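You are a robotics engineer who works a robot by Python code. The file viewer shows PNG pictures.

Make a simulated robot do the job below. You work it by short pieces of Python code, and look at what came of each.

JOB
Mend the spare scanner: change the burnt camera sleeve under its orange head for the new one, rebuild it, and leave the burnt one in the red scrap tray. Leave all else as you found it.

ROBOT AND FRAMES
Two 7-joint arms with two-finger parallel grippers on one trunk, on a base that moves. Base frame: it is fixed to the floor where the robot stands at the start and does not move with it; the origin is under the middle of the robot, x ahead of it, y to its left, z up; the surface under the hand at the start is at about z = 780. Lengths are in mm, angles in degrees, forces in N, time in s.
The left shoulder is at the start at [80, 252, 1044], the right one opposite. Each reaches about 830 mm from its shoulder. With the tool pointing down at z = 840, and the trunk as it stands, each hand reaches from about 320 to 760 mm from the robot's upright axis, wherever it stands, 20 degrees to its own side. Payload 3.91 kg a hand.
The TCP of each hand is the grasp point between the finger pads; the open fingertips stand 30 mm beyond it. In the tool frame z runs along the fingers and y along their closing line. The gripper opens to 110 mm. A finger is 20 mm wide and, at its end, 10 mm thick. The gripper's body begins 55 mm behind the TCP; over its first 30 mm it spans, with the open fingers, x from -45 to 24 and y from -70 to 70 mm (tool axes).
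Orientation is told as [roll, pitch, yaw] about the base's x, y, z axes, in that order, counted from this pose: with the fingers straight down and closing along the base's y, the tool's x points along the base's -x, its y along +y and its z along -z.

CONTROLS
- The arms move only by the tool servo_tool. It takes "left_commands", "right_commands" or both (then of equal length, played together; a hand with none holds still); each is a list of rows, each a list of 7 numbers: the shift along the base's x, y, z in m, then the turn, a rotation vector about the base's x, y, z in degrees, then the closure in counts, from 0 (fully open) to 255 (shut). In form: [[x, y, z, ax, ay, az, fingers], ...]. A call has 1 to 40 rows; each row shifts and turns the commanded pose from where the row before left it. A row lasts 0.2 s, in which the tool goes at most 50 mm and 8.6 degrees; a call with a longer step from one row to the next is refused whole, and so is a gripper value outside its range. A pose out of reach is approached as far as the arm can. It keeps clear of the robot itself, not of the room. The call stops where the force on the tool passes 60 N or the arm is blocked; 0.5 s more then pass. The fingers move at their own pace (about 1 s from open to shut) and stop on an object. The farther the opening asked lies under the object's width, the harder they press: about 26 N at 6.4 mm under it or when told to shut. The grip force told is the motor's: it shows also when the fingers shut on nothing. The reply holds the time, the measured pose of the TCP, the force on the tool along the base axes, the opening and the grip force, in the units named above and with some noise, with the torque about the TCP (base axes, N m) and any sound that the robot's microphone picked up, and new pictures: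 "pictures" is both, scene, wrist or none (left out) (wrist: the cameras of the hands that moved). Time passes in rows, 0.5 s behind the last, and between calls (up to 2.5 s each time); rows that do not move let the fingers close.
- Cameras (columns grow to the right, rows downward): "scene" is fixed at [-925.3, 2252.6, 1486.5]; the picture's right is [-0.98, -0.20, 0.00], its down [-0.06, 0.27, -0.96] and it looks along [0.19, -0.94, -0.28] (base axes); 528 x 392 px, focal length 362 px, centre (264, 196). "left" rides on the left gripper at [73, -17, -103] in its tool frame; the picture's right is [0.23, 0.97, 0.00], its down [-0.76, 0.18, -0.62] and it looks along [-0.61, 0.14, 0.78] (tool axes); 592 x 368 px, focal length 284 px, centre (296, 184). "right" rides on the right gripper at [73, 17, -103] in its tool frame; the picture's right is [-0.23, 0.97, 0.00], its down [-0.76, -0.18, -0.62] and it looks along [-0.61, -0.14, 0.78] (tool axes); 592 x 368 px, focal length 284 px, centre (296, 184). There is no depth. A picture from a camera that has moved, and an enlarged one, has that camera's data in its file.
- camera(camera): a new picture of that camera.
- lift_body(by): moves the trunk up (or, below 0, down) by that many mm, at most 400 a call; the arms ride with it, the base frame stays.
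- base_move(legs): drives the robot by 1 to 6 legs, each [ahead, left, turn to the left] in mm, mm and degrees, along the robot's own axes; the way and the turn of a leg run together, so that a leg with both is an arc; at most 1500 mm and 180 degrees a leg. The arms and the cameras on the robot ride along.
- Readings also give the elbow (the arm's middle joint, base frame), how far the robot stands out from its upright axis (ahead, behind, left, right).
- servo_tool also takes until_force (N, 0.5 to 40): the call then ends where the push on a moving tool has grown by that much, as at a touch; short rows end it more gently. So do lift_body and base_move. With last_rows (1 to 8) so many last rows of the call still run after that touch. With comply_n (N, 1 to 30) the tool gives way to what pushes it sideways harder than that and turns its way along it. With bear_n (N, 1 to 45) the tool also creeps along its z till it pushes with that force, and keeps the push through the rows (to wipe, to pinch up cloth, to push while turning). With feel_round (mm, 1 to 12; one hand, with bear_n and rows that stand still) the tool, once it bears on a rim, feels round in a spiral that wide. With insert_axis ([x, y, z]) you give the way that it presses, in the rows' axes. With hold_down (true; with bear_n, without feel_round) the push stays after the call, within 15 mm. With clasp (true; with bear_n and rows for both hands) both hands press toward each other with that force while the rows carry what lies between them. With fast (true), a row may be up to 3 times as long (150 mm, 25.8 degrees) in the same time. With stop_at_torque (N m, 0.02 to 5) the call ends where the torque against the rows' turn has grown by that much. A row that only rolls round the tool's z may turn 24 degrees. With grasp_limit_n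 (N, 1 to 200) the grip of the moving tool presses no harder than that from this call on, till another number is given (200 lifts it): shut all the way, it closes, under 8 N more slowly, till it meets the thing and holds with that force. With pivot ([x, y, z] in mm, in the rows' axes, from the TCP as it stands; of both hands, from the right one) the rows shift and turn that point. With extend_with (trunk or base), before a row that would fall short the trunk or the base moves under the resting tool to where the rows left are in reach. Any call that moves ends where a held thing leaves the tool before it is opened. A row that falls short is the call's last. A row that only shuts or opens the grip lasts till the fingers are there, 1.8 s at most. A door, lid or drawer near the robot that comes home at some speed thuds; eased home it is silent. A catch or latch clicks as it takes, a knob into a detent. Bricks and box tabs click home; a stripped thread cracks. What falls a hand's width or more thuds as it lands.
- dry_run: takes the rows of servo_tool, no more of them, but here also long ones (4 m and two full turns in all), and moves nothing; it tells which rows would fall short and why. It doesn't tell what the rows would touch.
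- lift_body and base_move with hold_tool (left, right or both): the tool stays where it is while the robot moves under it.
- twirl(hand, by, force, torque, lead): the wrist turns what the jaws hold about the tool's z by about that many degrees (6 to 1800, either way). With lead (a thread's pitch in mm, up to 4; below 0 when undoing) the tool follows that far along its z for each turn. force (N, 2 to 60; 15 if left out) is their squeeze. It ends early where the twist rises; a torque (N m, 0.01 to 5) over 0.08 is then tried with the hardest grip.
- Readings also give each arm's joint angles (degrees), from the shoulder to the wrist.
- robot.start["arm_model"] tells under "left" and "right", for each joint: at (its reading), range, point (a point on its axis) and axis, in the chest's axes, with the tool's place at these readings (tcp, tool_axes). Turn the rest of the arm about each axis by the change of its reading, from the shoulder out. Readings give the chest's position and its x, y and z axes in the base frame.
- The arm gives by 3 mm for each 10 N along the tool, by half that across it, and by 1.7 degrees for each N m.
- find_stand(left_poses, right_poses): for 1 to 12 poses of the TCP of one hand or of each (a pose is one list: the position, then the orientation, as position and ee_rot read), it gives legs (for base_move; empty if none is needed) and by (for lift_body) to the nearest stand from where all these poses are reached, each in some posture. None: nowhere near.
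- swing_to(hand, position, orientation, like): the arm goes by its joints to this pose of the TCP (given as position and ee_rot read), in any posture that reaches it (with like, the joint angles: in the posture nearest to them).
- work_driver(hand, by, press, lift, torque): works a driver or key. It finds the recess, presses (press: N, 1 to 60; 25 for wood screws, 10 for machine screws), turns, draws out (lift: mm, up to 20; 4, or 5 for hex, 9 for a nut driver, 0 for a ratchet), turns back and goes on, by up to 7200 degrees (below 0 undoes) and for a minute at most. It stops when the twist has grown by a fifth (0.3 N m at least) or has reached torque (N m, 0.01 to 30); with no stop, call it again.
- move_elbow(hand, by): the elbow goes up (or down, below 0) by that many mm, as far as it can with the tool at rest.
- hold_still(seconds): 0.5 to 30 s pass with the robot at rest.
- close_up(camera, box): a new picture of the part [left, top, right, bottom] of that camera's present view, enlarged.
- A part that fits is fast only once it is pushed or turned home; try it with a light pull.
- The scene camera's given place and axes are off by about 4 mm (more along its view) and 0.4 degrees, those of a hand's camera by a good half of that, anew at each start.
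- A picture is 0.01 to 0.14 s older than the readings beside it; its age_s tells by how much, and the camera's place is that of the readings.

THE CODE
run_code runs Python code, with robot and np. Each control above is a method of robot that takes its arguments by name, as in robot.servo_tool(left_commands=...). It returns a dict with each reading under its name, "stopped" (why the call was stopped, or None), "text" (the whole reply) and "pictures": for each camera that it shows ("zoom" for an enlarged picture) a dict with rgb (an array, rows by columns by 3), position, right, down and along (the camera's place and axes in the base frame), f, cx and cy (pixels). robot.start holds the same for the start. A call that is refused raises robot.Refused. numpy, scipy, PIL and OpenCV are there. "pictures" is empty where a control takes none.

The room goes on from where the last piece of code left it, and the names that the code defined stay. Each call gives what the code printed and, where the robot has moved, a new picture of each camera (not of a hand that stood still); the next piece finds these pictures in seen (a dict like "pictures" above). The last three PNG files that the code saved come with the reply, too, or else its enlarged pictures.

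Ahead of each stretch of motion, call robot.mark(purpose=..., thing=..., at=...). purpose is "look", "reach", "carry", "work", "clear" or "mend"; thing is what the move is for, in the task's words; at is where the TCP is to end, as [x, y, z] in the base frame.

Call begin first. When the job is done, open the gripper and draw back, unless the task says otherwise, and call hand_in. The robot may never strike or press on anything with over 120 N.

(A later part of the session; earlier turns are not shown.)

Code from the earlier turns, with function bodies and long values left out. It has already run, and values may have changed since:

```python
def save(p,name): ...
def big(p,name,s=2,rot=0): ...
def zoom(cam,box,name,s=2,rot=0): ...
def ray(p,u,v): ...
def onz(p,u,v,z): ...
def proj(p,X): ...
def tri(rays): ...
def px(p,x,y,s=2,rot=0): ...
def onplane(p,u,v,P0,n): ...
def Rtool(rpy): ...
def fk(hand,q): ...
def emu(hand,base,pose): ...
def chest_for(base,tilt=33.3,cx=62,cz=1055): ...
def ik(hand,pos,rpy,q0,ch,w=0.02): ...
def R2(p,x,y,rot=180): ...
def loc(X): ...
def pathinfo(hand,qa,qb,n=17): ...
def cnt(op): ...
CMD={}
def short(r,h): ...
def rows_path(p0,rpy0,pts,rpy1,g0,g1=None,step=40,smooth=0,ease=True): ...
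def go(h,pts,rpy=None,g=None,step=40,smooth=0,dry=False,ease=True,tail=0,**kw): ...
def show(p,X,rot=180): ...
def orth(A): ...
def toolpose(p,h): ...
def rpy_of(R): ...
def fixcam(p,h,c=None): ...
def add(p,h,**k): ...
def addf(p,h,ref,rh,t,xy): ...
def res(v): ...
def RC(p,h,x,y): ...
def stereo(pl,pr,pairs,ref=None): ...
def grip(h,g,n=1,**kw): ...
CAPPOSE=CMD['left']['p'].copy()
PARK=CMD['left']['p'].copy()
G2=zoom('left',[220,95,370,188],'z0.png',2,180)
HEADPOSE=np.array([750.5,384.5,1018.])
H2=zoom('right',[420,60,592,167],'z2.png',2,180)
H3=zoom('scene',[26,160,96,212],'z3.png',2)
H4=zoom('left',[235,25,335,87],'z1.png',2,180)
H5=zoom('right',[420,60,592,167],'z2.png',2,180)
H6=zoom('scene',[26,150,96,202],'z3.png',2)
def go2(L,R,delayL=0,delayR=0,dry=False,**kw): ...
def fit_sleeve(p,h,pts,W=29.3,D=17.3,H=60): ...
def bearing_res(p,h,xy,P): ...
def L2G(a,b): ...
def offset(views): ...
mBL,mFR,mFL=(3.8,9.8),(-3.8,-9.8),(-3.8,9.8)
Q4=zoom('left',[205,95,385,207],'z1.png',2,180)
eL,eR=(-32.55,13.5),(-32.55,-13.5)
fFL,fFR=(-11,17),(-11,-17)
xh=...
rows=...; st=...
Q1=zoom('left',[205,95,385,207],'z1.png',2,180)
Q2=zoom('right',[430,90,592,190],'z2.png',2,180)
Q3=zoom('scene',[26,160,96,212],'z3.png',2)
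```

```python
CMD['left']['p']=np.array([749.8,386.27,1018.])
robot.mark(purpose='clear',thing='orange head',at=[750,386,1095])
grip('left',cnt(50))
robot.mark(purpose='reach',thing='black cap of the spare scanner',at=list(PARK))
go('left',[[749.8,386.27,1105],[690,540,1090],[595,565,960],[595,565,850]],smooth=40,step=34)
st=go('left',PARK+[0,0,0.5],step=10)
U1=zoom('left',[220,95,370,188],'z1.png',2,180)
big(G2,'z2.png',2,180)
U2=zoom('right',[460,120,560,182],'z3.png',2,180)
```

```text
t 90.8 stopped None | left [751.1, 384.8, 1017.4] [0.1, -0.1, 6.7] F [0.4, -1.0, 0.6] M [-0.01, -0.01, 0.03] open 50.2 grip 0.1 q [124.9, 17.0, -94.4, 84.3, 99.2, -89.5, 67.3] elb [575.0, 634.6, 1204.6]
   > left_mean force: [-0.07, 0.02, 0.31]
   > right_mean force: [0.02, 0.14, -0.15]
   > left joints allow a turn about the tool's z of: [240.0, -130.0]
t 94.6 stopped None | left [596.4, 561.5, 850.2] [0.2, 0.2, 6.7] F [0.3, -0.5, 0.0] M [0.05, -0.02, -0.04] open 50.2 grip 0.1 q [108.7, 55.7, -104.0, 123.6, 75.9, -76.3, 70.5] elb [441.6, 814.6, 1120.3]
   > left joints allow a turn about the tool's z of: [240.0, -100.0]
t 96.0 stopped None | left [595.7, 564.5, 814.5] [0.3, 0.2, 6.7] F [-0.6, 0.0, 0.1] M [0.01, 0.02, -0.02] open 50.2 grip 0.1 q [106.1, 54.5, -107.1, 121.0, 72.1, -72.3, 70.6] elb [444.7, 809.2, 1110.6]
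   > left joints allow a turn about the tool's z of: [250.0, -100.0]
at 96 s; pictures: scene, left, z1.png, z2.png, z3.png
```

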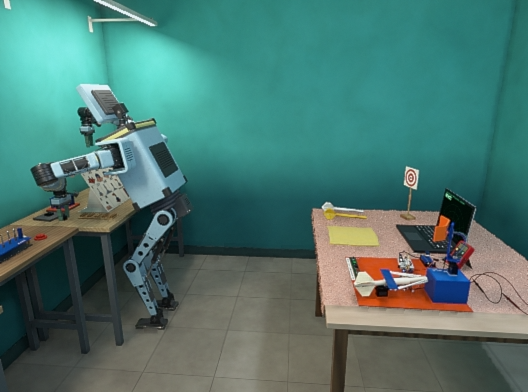

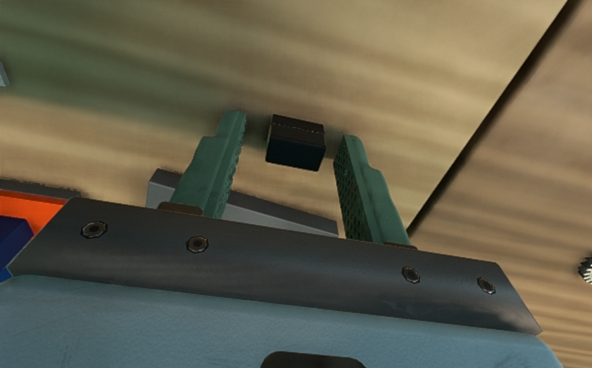

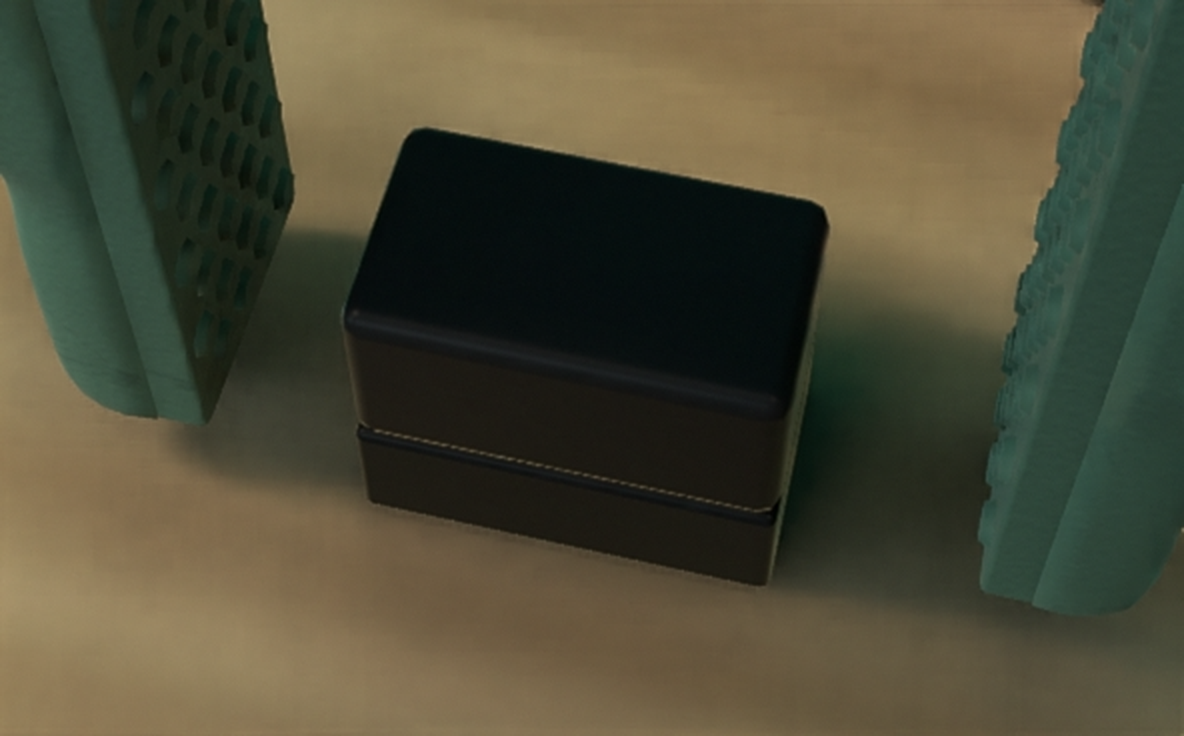

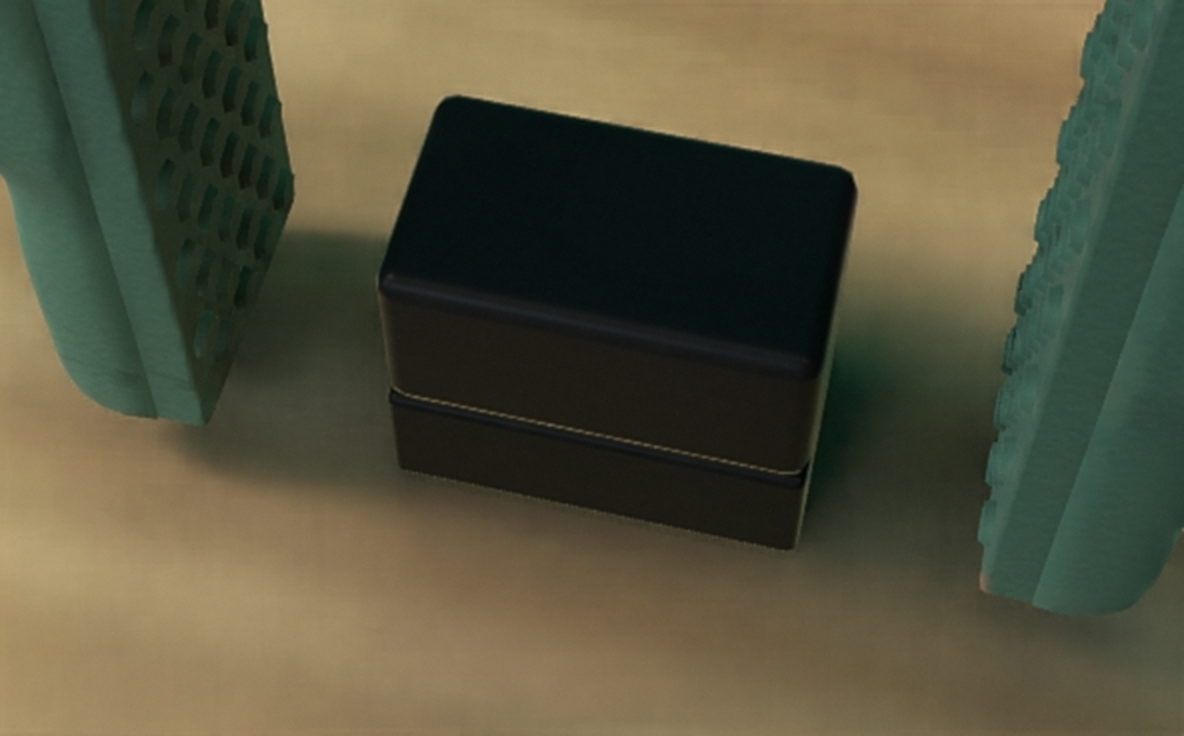

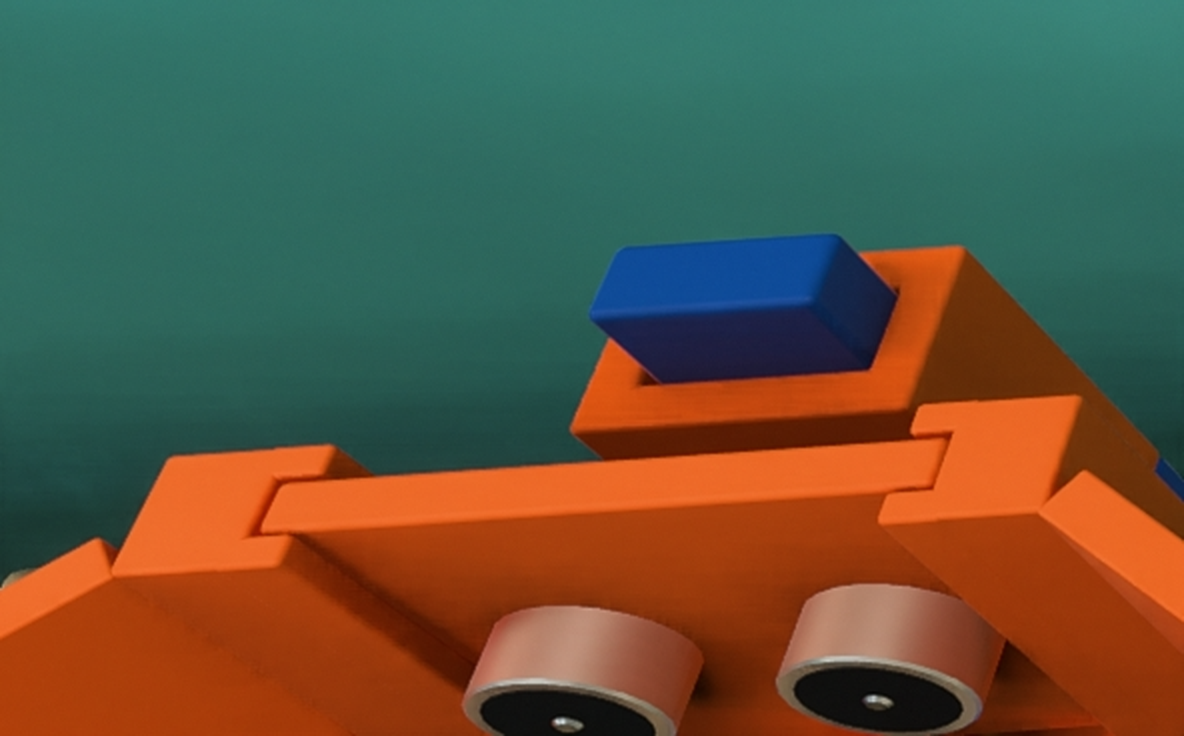

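```python
rows=[[-0.001,0.0007,0,0,0,0,cnt(45)],[-0.001,0.0007,0,0,0,0,cnt(38)],[0,0,0,0,0,0,255],[0,0,0,0,0,0,255]]
r=robot.servo_tool(left_commands=rows); short(r,'left')
CMD['left']['p']=CMD['left']['p']+[-2,1.4,0]; CMD['left']['g']=255
if 26<r['left_opening']<28.5:
    robot.mark(purpose='carry',thing='black cap of the spare scanner',at=list(CAPPOSE))
    TOP=np.array([750,385.8,1066.])
    go('left',[[595,565,960],[690,540,1100],TOP+[0,0,40],TOP+[0,0,12]],smooth=50,step=34)
    st=go('left',TOP,step=3,ease=False,tail=1)
    V1=zoom('left',[220,75,370,168],'z1.png',2,180)
    V2=zoom('right',[460,120,560,182],'z2.png',2,180)
    V3=zoom('scene',[26,150,96,202],'z3.png',2)
```

```text
t 97.1 stopped None | left [594.5, 565.5, 816.3] [0.2, 0.2, 6.7] F [0.4, 0.4, -0.5] M [0.0, 0.01, 0.03] open 27.4 grip 25.9 q [106.2, 55.0, -107.1, 121.5, 72.0, -72.4, 70.6] elb [440.2, 810.6, 1109.2]
   > left_mean force: [-0.13, -0.26, 0.08]
   > right_mean force: [0.31, -0.2, 0.03]
   > left joints allow a turn about the tool's z of: [250.0, -100.0]
t 100.9 stopped None | left [751.6, 385.2, 1074.8] [0.2, 0.2, 6.7] F [-0.3, -1.1, 0.0] M [0.01, 0.02, -0.01] open 27.4 grip 26.3 q [129.4, 15.9, -91.6, 80.7, 103.2, -94.8, 65.6] elb [568.4, 632.5, 1236.4]
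   > left joints allow a turn about the tool's z of: [230.0, -110.0]
t 101.9 stopped None | left [751.4, 383.5, 1064.6] [0.3, 0.2, 6.7] F [0.5, 0.1, -0.4] M [0.03, -0.03, 0.0] open 27.4 grip 26.0 q [128.5, 16.1, -91.9, 81.7, 102.4, -93.9, 66.2] elb [568.5, 634.0, 1226.3]
   > left joints allow a turn about the tool's z of: [240.0, -110.0]
at 102 s; pictures: scene, left, z1.png, z2.png, z3.png
```

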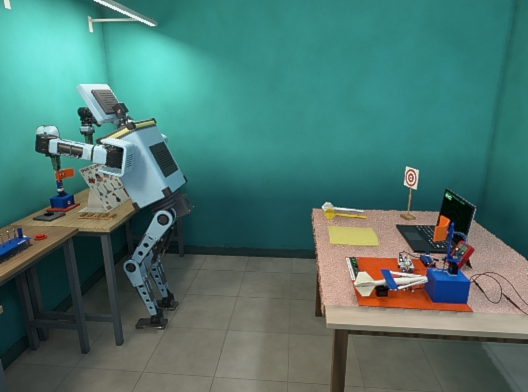

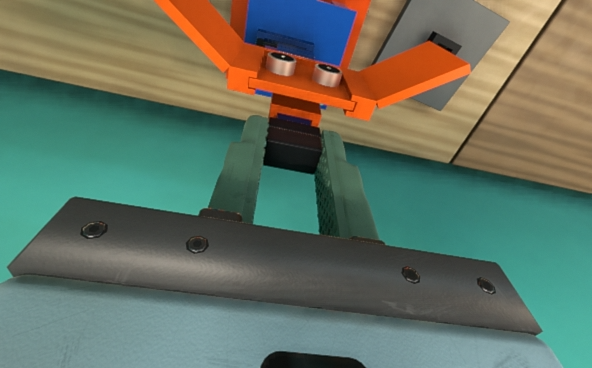

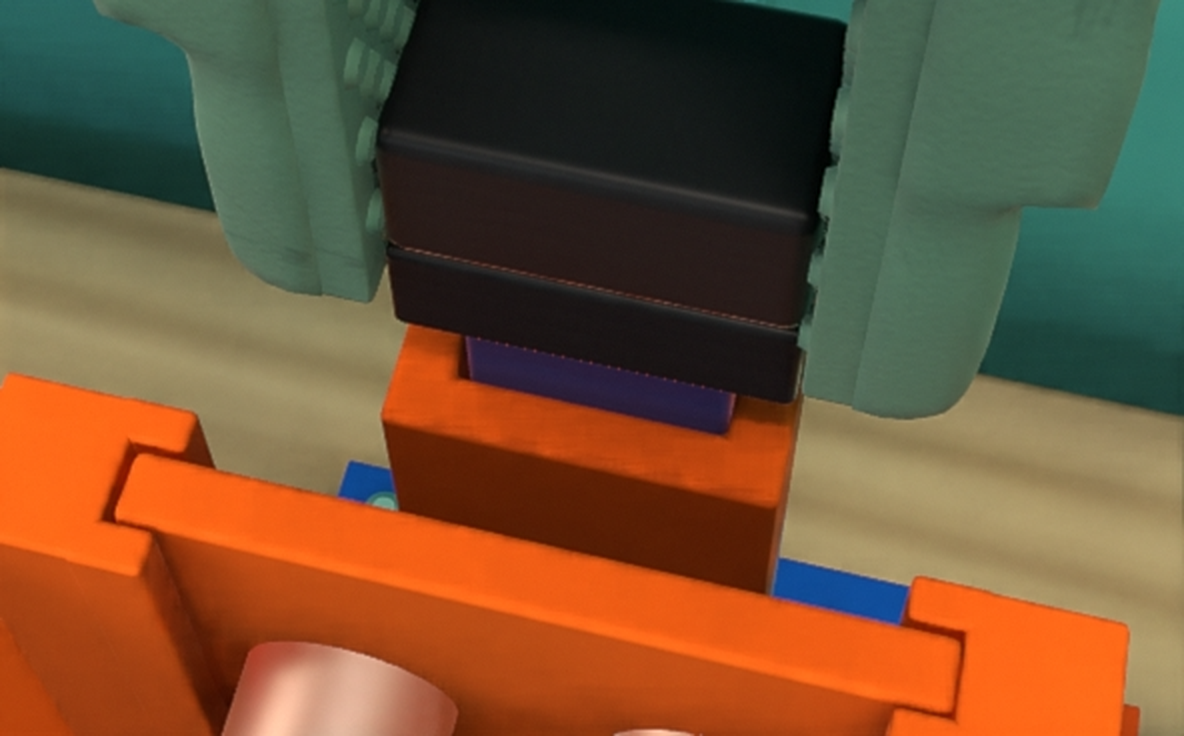

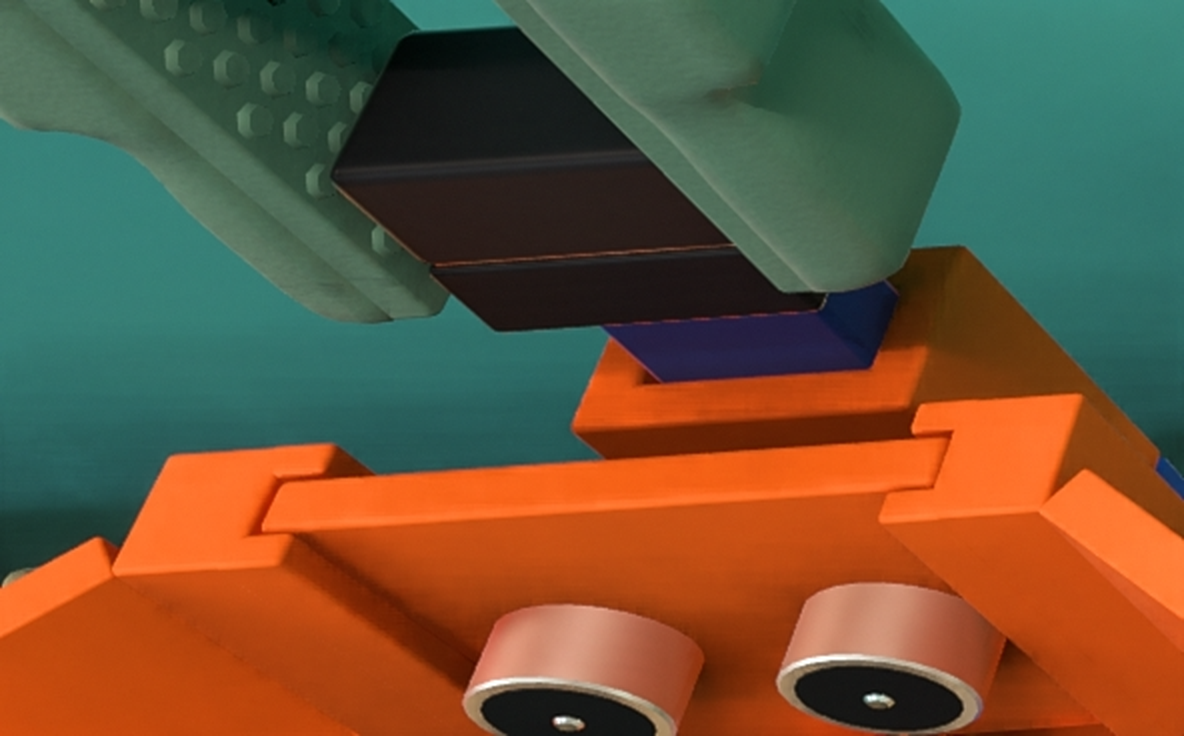

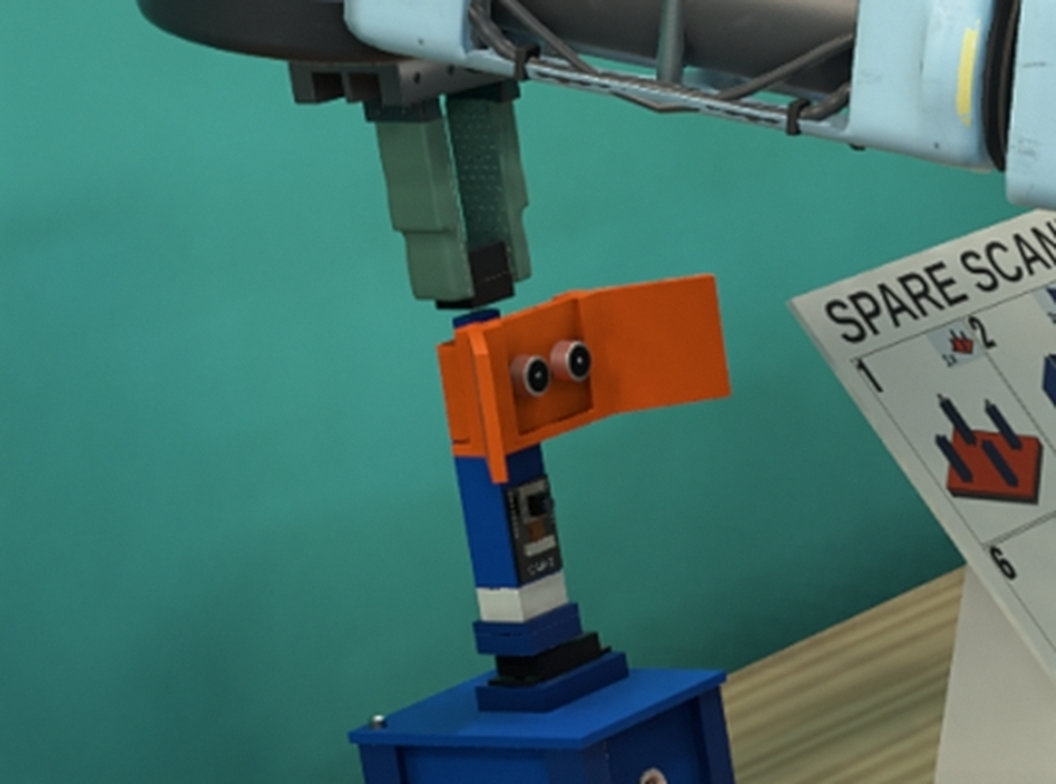

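```python
cFL,cFR,cBL=(-8,14),(-8,-14),(8,14)
xc=offset([(V1,'left',[(mFL,(468,378)),(mFR,(727,433))],[(cFL,(396,320)),(cFR,(793,403))],1),
        (V2,'right',[(mFL,(660,382)),(mFR,(869,369))],[(cFL,(495,331)),(cFR,(822,309))],1),
        (V3,'scene',[(mBL,(453,319)),(mFR,(499,311))],[(cBL,(437,307)),(cFR,(514,295))],0.4)])
o=stereo(V1,V2,dict(mFL=((468,378),(660,382)),mFR=((727,433),(869,369)),cFL=((396,320),(495,331)),cFR=((793,403),(822,309))))
```

```text
left [1.26 1.33] [2.21 1.72]
right [-0.66 -1.28] [-0.26 -0.27]
scene [ 0.93 -0.03] [1.9  0.31]
part - mast [ 0.24 -0.73] res [-0.09  0.09  0.14]
mFL [ 744.54  393.2  1013.55] [  -6.03   12.97 1013.55] [0.89, 0.89] 
mFR [ 746.03  373.61 1014.8 ] [  -6.77   -6.67 1014.8 ] [1.12, 1.12] 
cFL [ 739.68  395.67 1030.01] [ -10.58   15.97 1030.01] [0.95, 0.95] 
cFR [ 743.16  368.66 1029.42] [ -10.18  -11.26 1029.42] [0.95, 0.95]
at 102 s; pictures: none, as the robot has not moved
```

```python
rows=[[-0.0002,0.0006,-0.0003,0,0,0,255]]+[[0,0,-0.001,0,0,0,255]]*15
st=robot.servo_tool(left_commands=rows,until_force=4); short(st,'left')
V1=zoom('left',[220,95,370,188],'z1.png',2,180)
V2=zoom('right',[460,120,560,182],'z2.png',2,180)
V3=zoom('scene',[26,150,96,202],'z3.png',2)
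```

```text
t 104.4 stopped stopped in row 10 (left hand): the force on the tool changed by as much as was asked; the commanded pose now lies on the row's line, as far along as the tool got | left [749.7, 385.1, 1058.4] [0.2, 0.2, 6.7] F [1.0, -1.3, -0.2] M [-0.02, 0.02, 0.04] open 27.4 grip 25.6 q [127.9, 16.5, -92.0, 82.2, 101.9, -93.5, 66.3] elb [570.0, 634.1, 1226.4]
   > left joints allow a turn about the tool's z of: [240.0, -110.0]
   > stopped in row 10 (left hand): the force on the tool changed by as much as was asked; the commanded pose now lies on the row's line, as far along as the tool got
at 104 s; pictures: scene, left, z1.png, z2.png, z3.png
```

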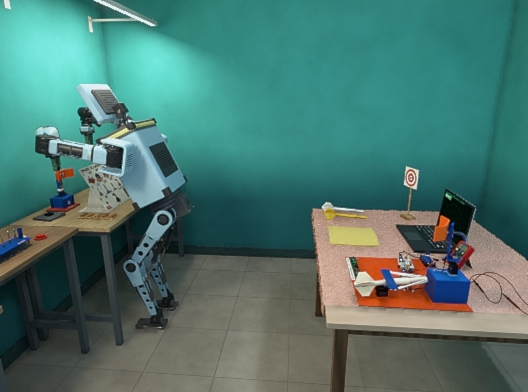

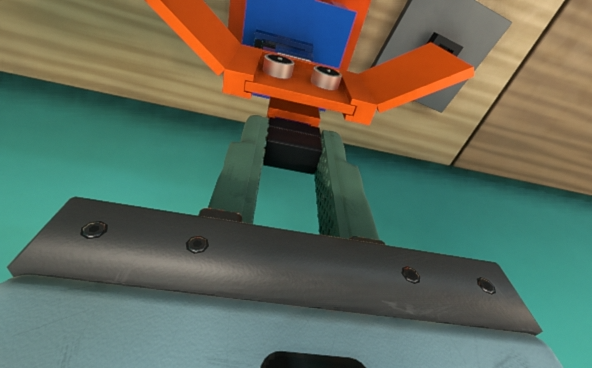

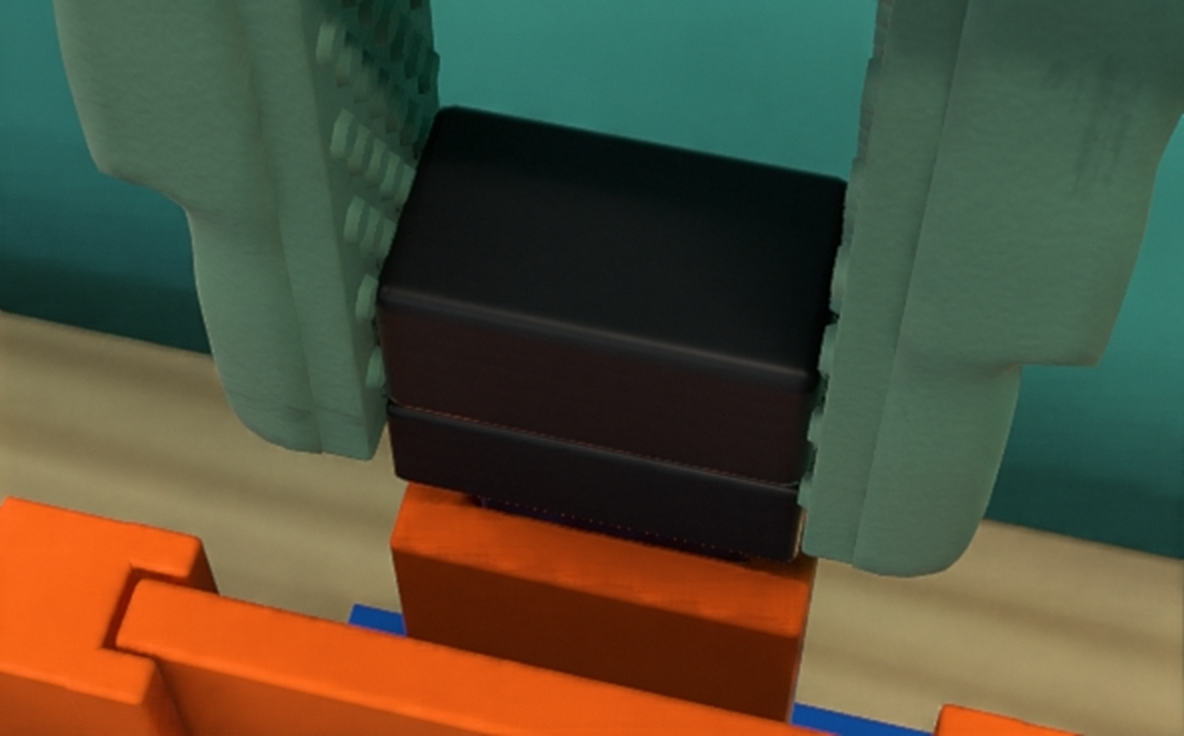

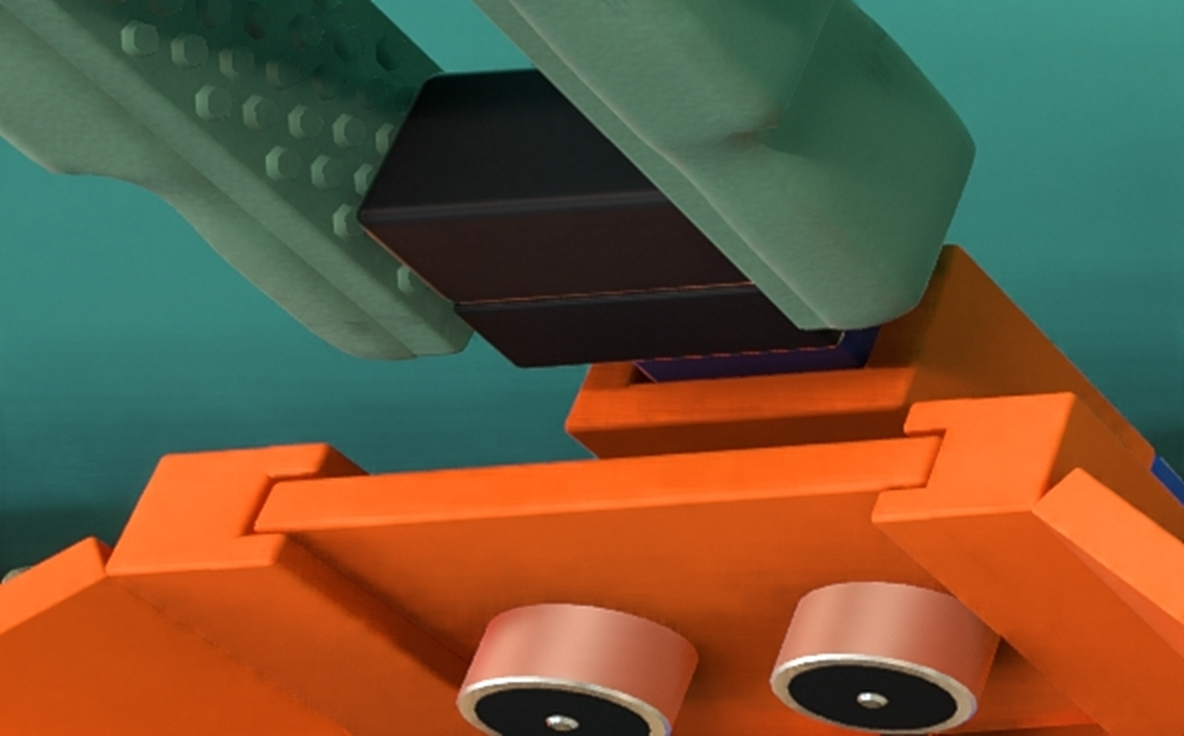

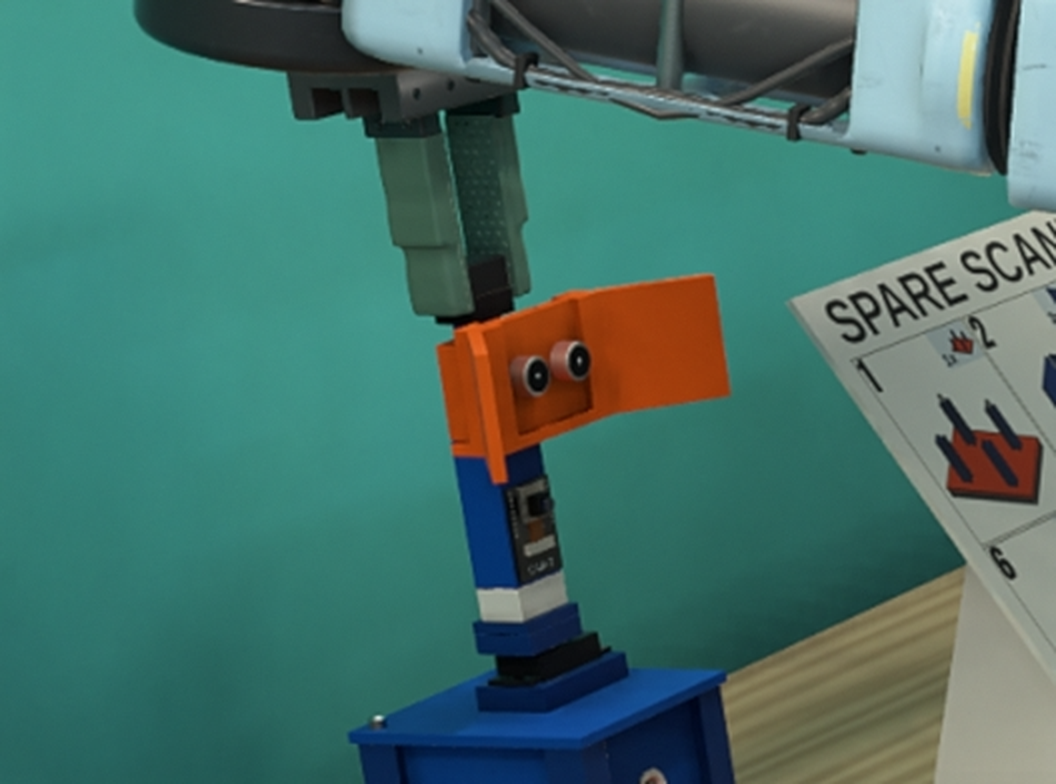

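```python
xc=offset([(V1,'left',[(mFL,(481,506)),((-9,15),(391,541)),((-9,-15),(802,637))],[(cFL,(396,477)),(cFR,(794,562))],1),
        (V2,'right',[(mFL,(655,381)),(mFR,(863,367))],[(cFL,(518,367)),(cFR,(839,344))],1)])
o=stereo(V1,V2,dict(mFL=((481,506),(655,381)),sFL=((391,541),(565,428)),sFR=((802,637),(903,408)),cFL=((396,477),(518,367)),cFR=((794,562),(839,344))))
W1=zoom('right',[370,30,530,129],'z1.png',2,180)
r=robot.hold_still(seconds=0.5); short(r,'left')
```

```text
left [-0.97 -0.87 -1.3 ] [-1.14 -1.64]
right [-0.92 -1.55] [-1.25 -1.32]
part - mast [0.28 0.49] res [0. 0.]
mFL [ 745.46  395.83 1011.03] [  -4.81   15.48 1011.03] [0.43, 0.43] 
sFL [ 739.99  400.81 1011.99] [  -9.69   21.04 1011.99] [0.67, 0.67] 
sFR [ 742.89  370.59 1012.18] [ -10.23   -9.31 1012.18] [0.64, 0.64] 
cFL [ 740.82  399.97 1021.12] [  -8.96   20.11 1021.12] [0.58, 0.58] 
cFR [ 743.9   372.04 1021.36] [  -9.06   -7.99 1021.36] [0.55, 0.55] 
t 104.9 stopped None | left [749.5, 385.5, 1058.6] [0.1, 0.2, 6.7] F [0.2, -1.5, 0.7] M [-0.06, -0.04, -0.02] open 27.4 grip 25.6 q [127.9, 16.6, -91.9, 82.4, 101.9, -93.5, 66.3] elb [573.0, 631.6, 1227.3]
   > left_mean force: [0.42, -1.3, 0.28]
   > right_mean force: [-0.19, 0.12, -0.38]
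at 105 s; pictures: scene, z1.png
```

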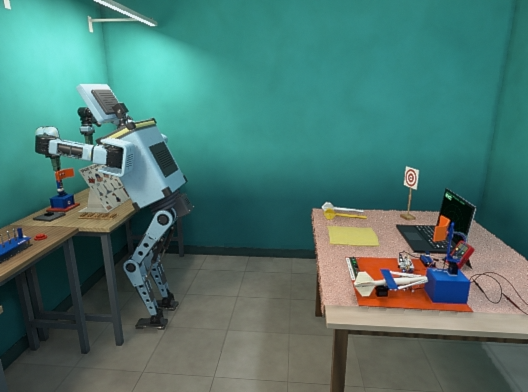

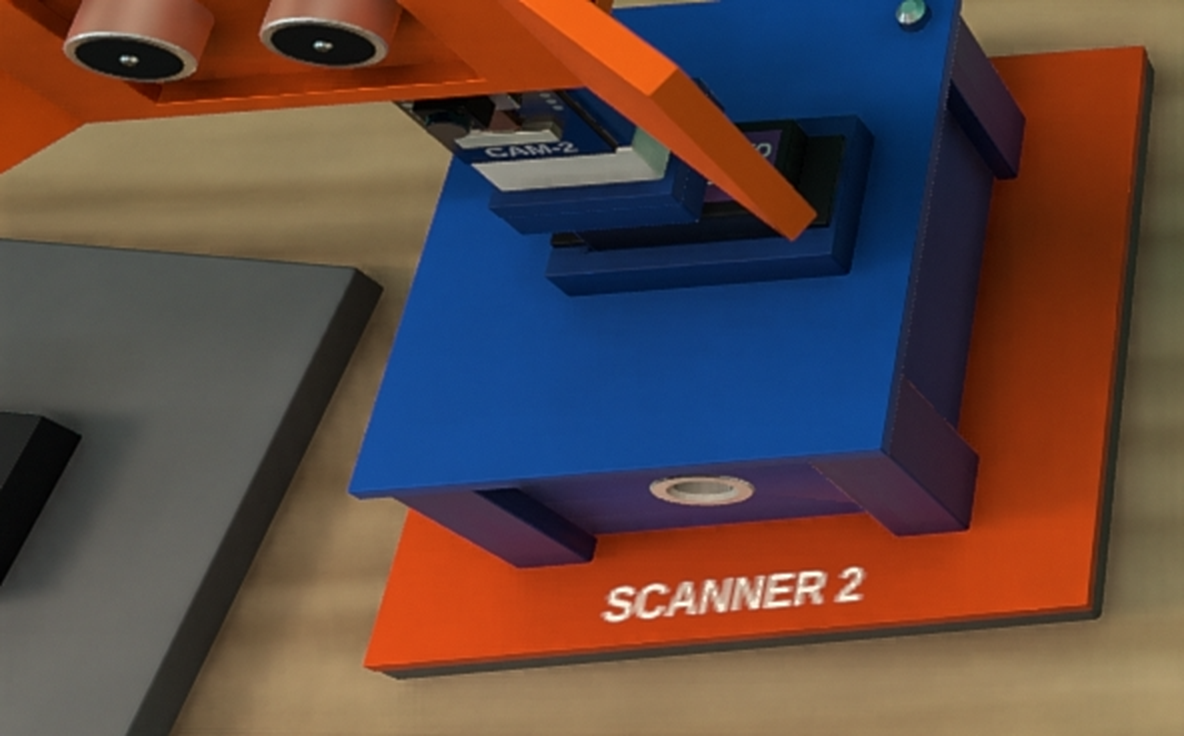

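```python
robot.mark(purpose='work',thing='black cap of the spare scanner',at=list(CAPPOSE))
rows=[[0,-0.0007,0,0,0,0,255]]+[[0,0,-0.001,0,0,0,255]]*14
st=robot.servo_tool(left_commands=rows,until_force=15); short(st,'left')
V1=zoom('left',[220,95,370,188],'z1.png',2,180)
V2=zoom('right',[460,120,560,182],'z2.png',2,180)
V3=zoom('scene',[26,150,96,202],'z3.png',2)
```

```text
t 108.1 stopped None | left [750.5, 384.5, 1051.8] [0.1, -0.1, 6.7] F [0.7, 0.0, 12.1] M [0.05, 0.03, 0.01] open 27.4 grip 26.4 q [127.1, 16.5, -92.1, 82.7, 101.1, -92.9, 66.6] elb [571.3, 635.5, 1220.0]
   > left joints allow a turn about the tool's z of: [240.0, -110.0]
   > heard: snap
at 108 s; pictures: scene, left, z1.png, z2.png, z3.png
```

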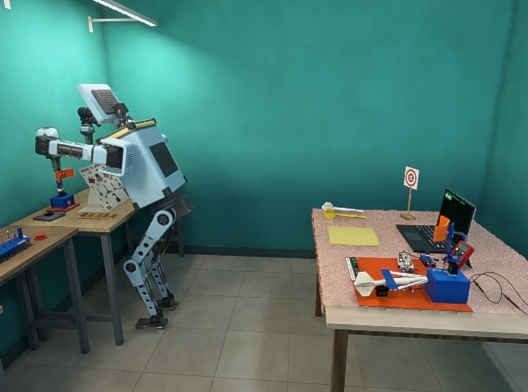

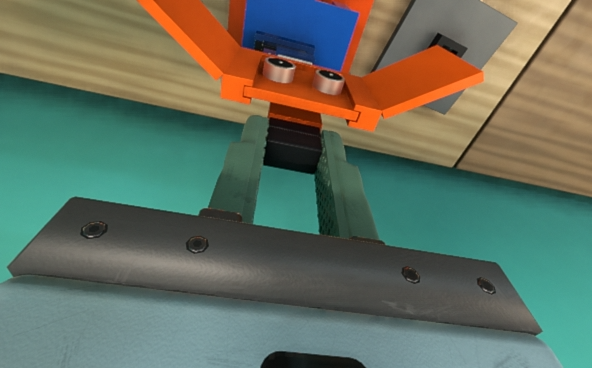

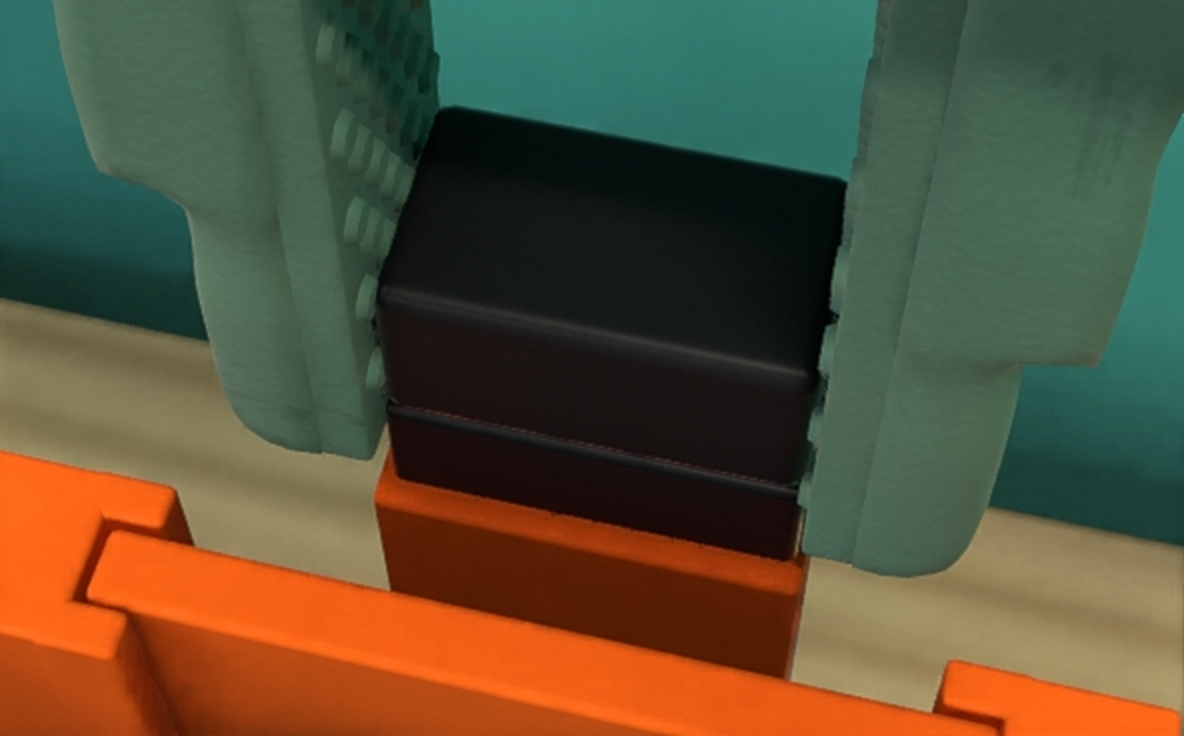

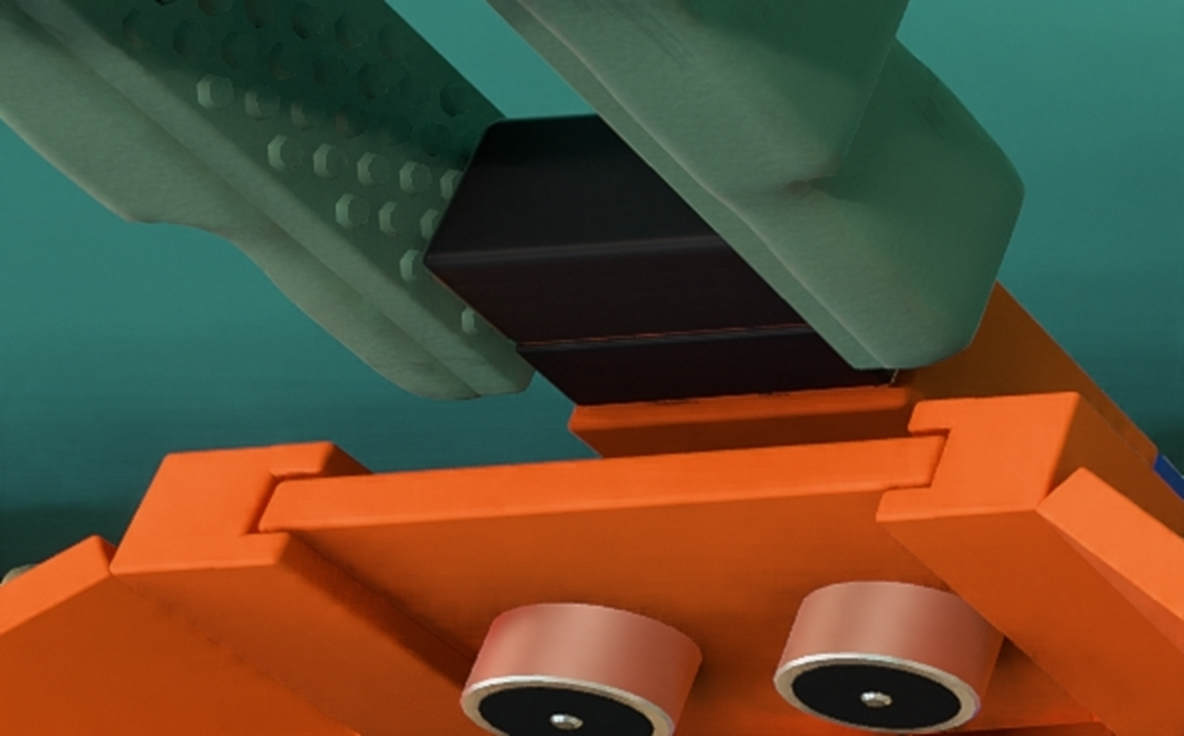

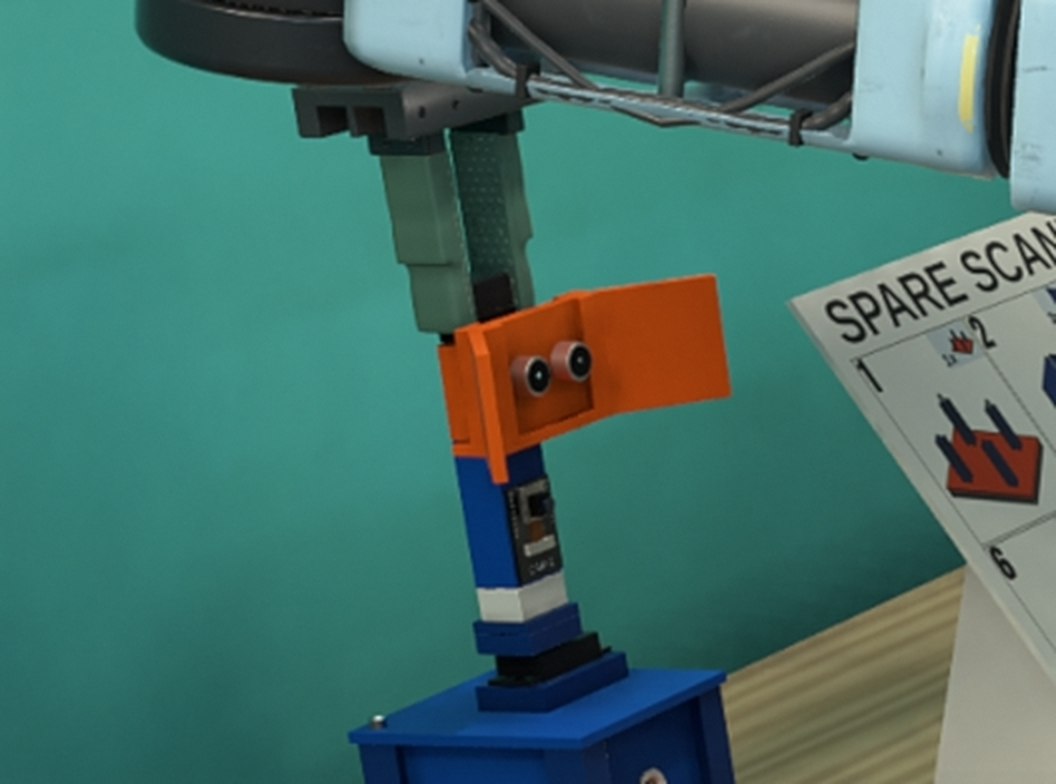

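```python
robot.mark(purpose='work',thing='black cap of the spare scanner',at=list(CAPPOSE+[0,0,1]))
def up(mm):
    n=max(1,int(np.ceil(mm/1.0)))
    r=robot.servo_tool(left_commands=[[0,0,mm/n/1000,0,0,0,255]]*n+[[0,0,0,0,0,0,255]]*3); short(r,'left'); return r
st=up(3.6); tot=3.6
fz=st['left_mean force'][2]
while fz>-1.7 and tot<7.5 and 'pop' not in st['text']:
    stp=float(np.clip((fz+2.2)*0.3,0.3,1.5)); st=up(stp); tot+=stp; fz=st['left_mean force'][2]
print(tot,fz)
V1=zoom('left',[220,95,370,188],'z1.png',2,180)
V2=zoom('right',[460,120,560,182],'z2.png',2,180)
```

```text
t 109.6 stopped None | left [750.7, 384.5, 1051.8] [0.2, 0.0, 6.7] F [0.2, -0.7, 5.8] M [0.0, -0.02, 0.0] open 27.4 grip 26.2 q [127.0, 16.5, -92.0, 82.6, 101.1, -93.0, 66.6] elb [571.7, 633.7, 1221.0]
   > left_mean force: [0.27, -0.51, 5.73]
   > right_mean force: [-0.11, 0.06, -0.3]
   > left joints allow a turn about the tool's z of: [240.0, -110.0]
t 110.7 stopped None | left [750.8, 384.4, 1051.8] [0.3, 0.1, 6.7] F [-0.2, -0.6, 3.0] M [-0.04, -0.02, 0.03] open 27.4 grip 26.1 q [127.0, 16.4, -92.0, 82.5, 101.1, -93.1, 66.6] elb [571.7, 633.7, 1221.0]
   > left_mean force: [-0.14, 0.11, 2.0]
   > right_mean force: [-0.08, -0.4, -0.1]
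   > left joints allow a turn about the tool's z of: [240.0, -110.0]
t 111.8 stopped None | left [750.4, 384.5, 1051.8] [0.3, 0.0, 6.7] F [1.6, -1.9, 0.1] M [-0.03, -0.09, -0.02] open 27.4 grip 26.1 q [127.1, 16.6, -92.0, 82.8, 101.0, -93.0, 66.8] elb [574.0, 634.4, 1219.3]
   > left_mean force: [1.99, -0.52, 0.54]
   > right_mean force: [-0.06, -0.02, -0.15]
   > left joints allow a turn about the tool's z of: [240.0, -110.0]
t 112.7 stopped None | left [750.7, 384.5, 1051.9] [0.3, 0.1, 6.7] F [0.7, -1.1, -3.7] M [-0.05, -0.05, -0.01] open 27.4 grip 26.3 q [127.0, 16.5, -91.9, 82.6, 101.1, -93.1, 66.6] elb [576.4, 633.7, 1221.0]
   > left_mean force: [0.96, -0.35, -2.57]
   > right_mean force: [0.0, 0.34, 0.29]
   > left joints allow a turn about the tool's z of: [240.0, -110.0]
7.1819999999999995 -2.57
at 113 s; pictures: scene, z1.png, z2.png
```

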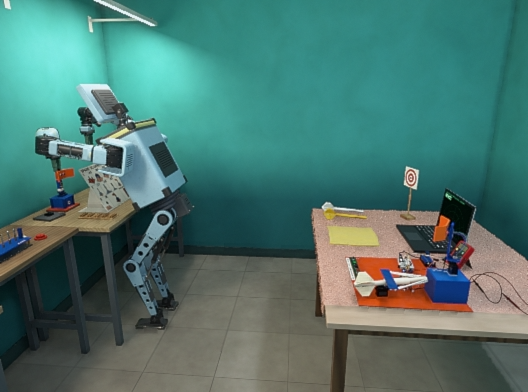

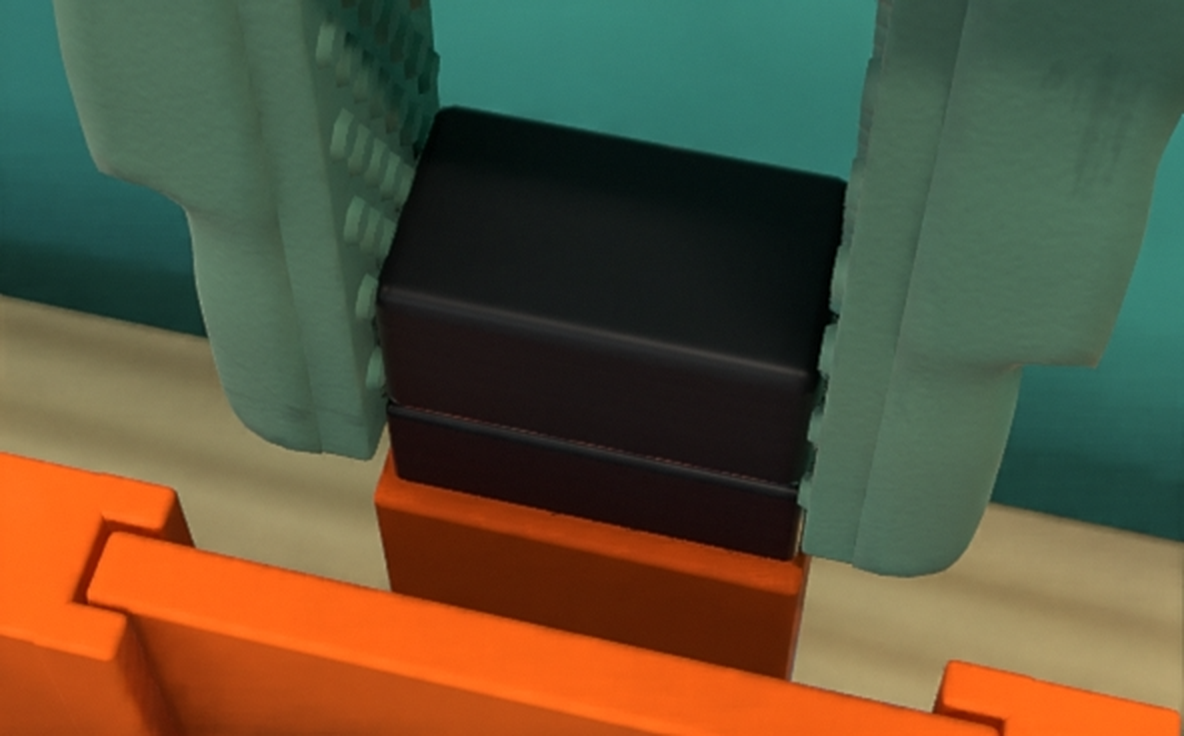

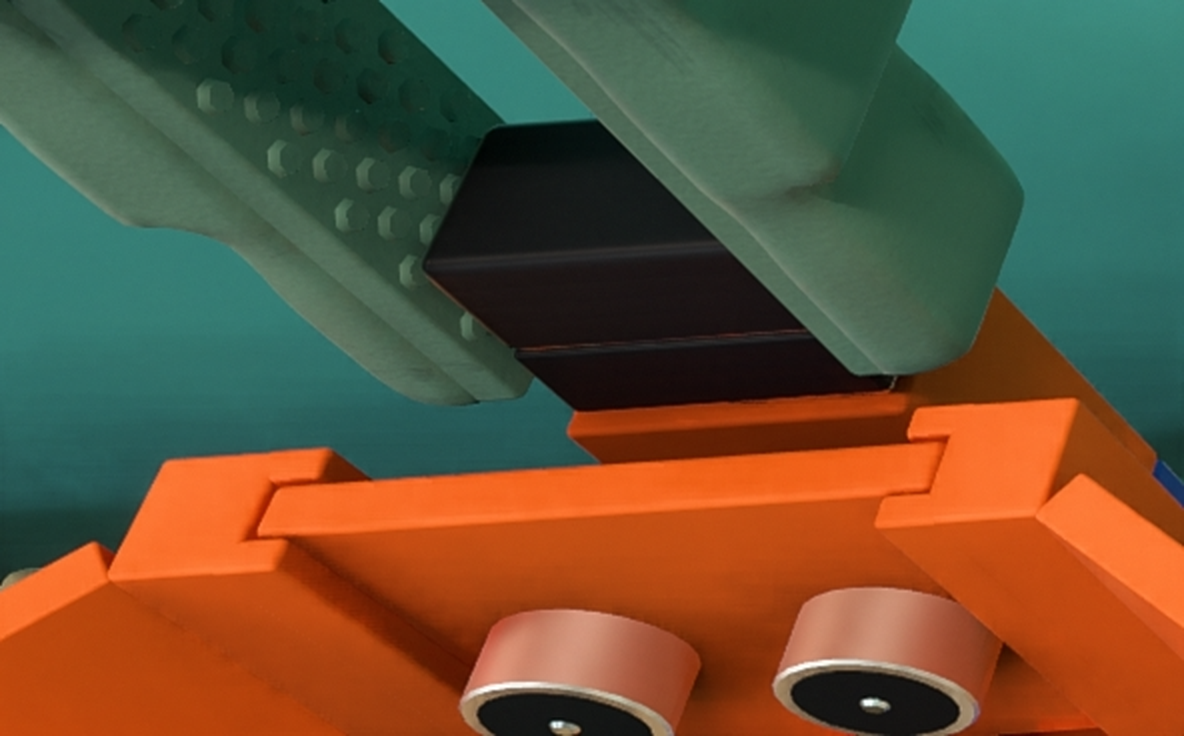

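```python
robot.mark(purpose='clear',thing='spare scanner',at=[640,520,1170])
r=robot.servo_tool(left_commands=[[0,0,-0.0008,0,0,0,cnt(50)],[0,0,0,0,0,0,cnt(50)]]); short(r,'left')
CMD['left']=dict(p=np.array([750.5,384.7,1052.]),rpy=np.array([0,0,6.5]),g=cnt(50))
rows=rows_path(CMD['left']['p'],[0,0,6.5],[[750.5,384.7,1125],[640,520,1170]],[0,0,6.5],cnt(50),0,step=33,smooth=30)
rr=[[0,0,0,0,0,0,x[6]] for x in rows]
t=robot.dry_run(left_commands=rows,right_commands=rr)['text']; print(t)
if 'every row' in t and r['left_opening']>45:
    st=robot.servo_tool(left_commands=rows,right_commands=rr); short(st,'left'); short(st,'right')
Y1=zoom('scene',[25,158,113,224],'z1.png',2)
Y2=zoom('right',[90,50,230,137],'z2.png',2,180)
Y3=zoom('right',[430,90,592,190],'z3.png',2,180)
```

```text
t 113.5 stopped None | left [749.6, 385.2, 1051.6] [0.3, 0.1, 6.7] F [0.4, 0.8, 0.5] M [-0.02, -0.01, 0.01] open 50.1 grip 0.0 q [127.1, 16.6, -91.9, 83.0, 101.1, -93.1, 66.9] elb [571.2, 638.3, 1219.3]
   > left joints allow a turn about the tool's z of: [240.0, -110.0]
every row is in reach
t 116.0 stopped None | left [640.5, 517.9, 1167.6] [0.0, 0.2, 6.7] F [-1.1, -0.4, -0.5] M [0.0, 0.03, 0.02] open 110.3 grip 0.1 q [142.2, 42.8, -88.1, 106.1, 115.4, -103.5, 67.2] elb [470.6, 764.2, 1274.7]
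   > left joints allow a turn about the tool's z of: [240.0, -110.0]
   > right joints allow a turn about the tool's z of: [300.0, -60.0]
t 116.0 stopped None | right [671.8, 164.4, 1172.4] [0.2, 0.0, 15.3] F [0.1, 0.4, 0.1] M [0.0, -0.05, 0.02] open 109.8 grip 0.1 q [142.2, 38.3, -86.7, 106.3, -63.4, 102.4, -117.3] elb [582.2, -122.2, 1281.7]
   > left joints allow a turn about the tool's z of: [240.0, -110.0]
   > right joints allow a turn about the tool's z of: [300.0, -60.0]
at 116 s; pictures: scene, right, left, z1.png, z2.png, z3.png
```

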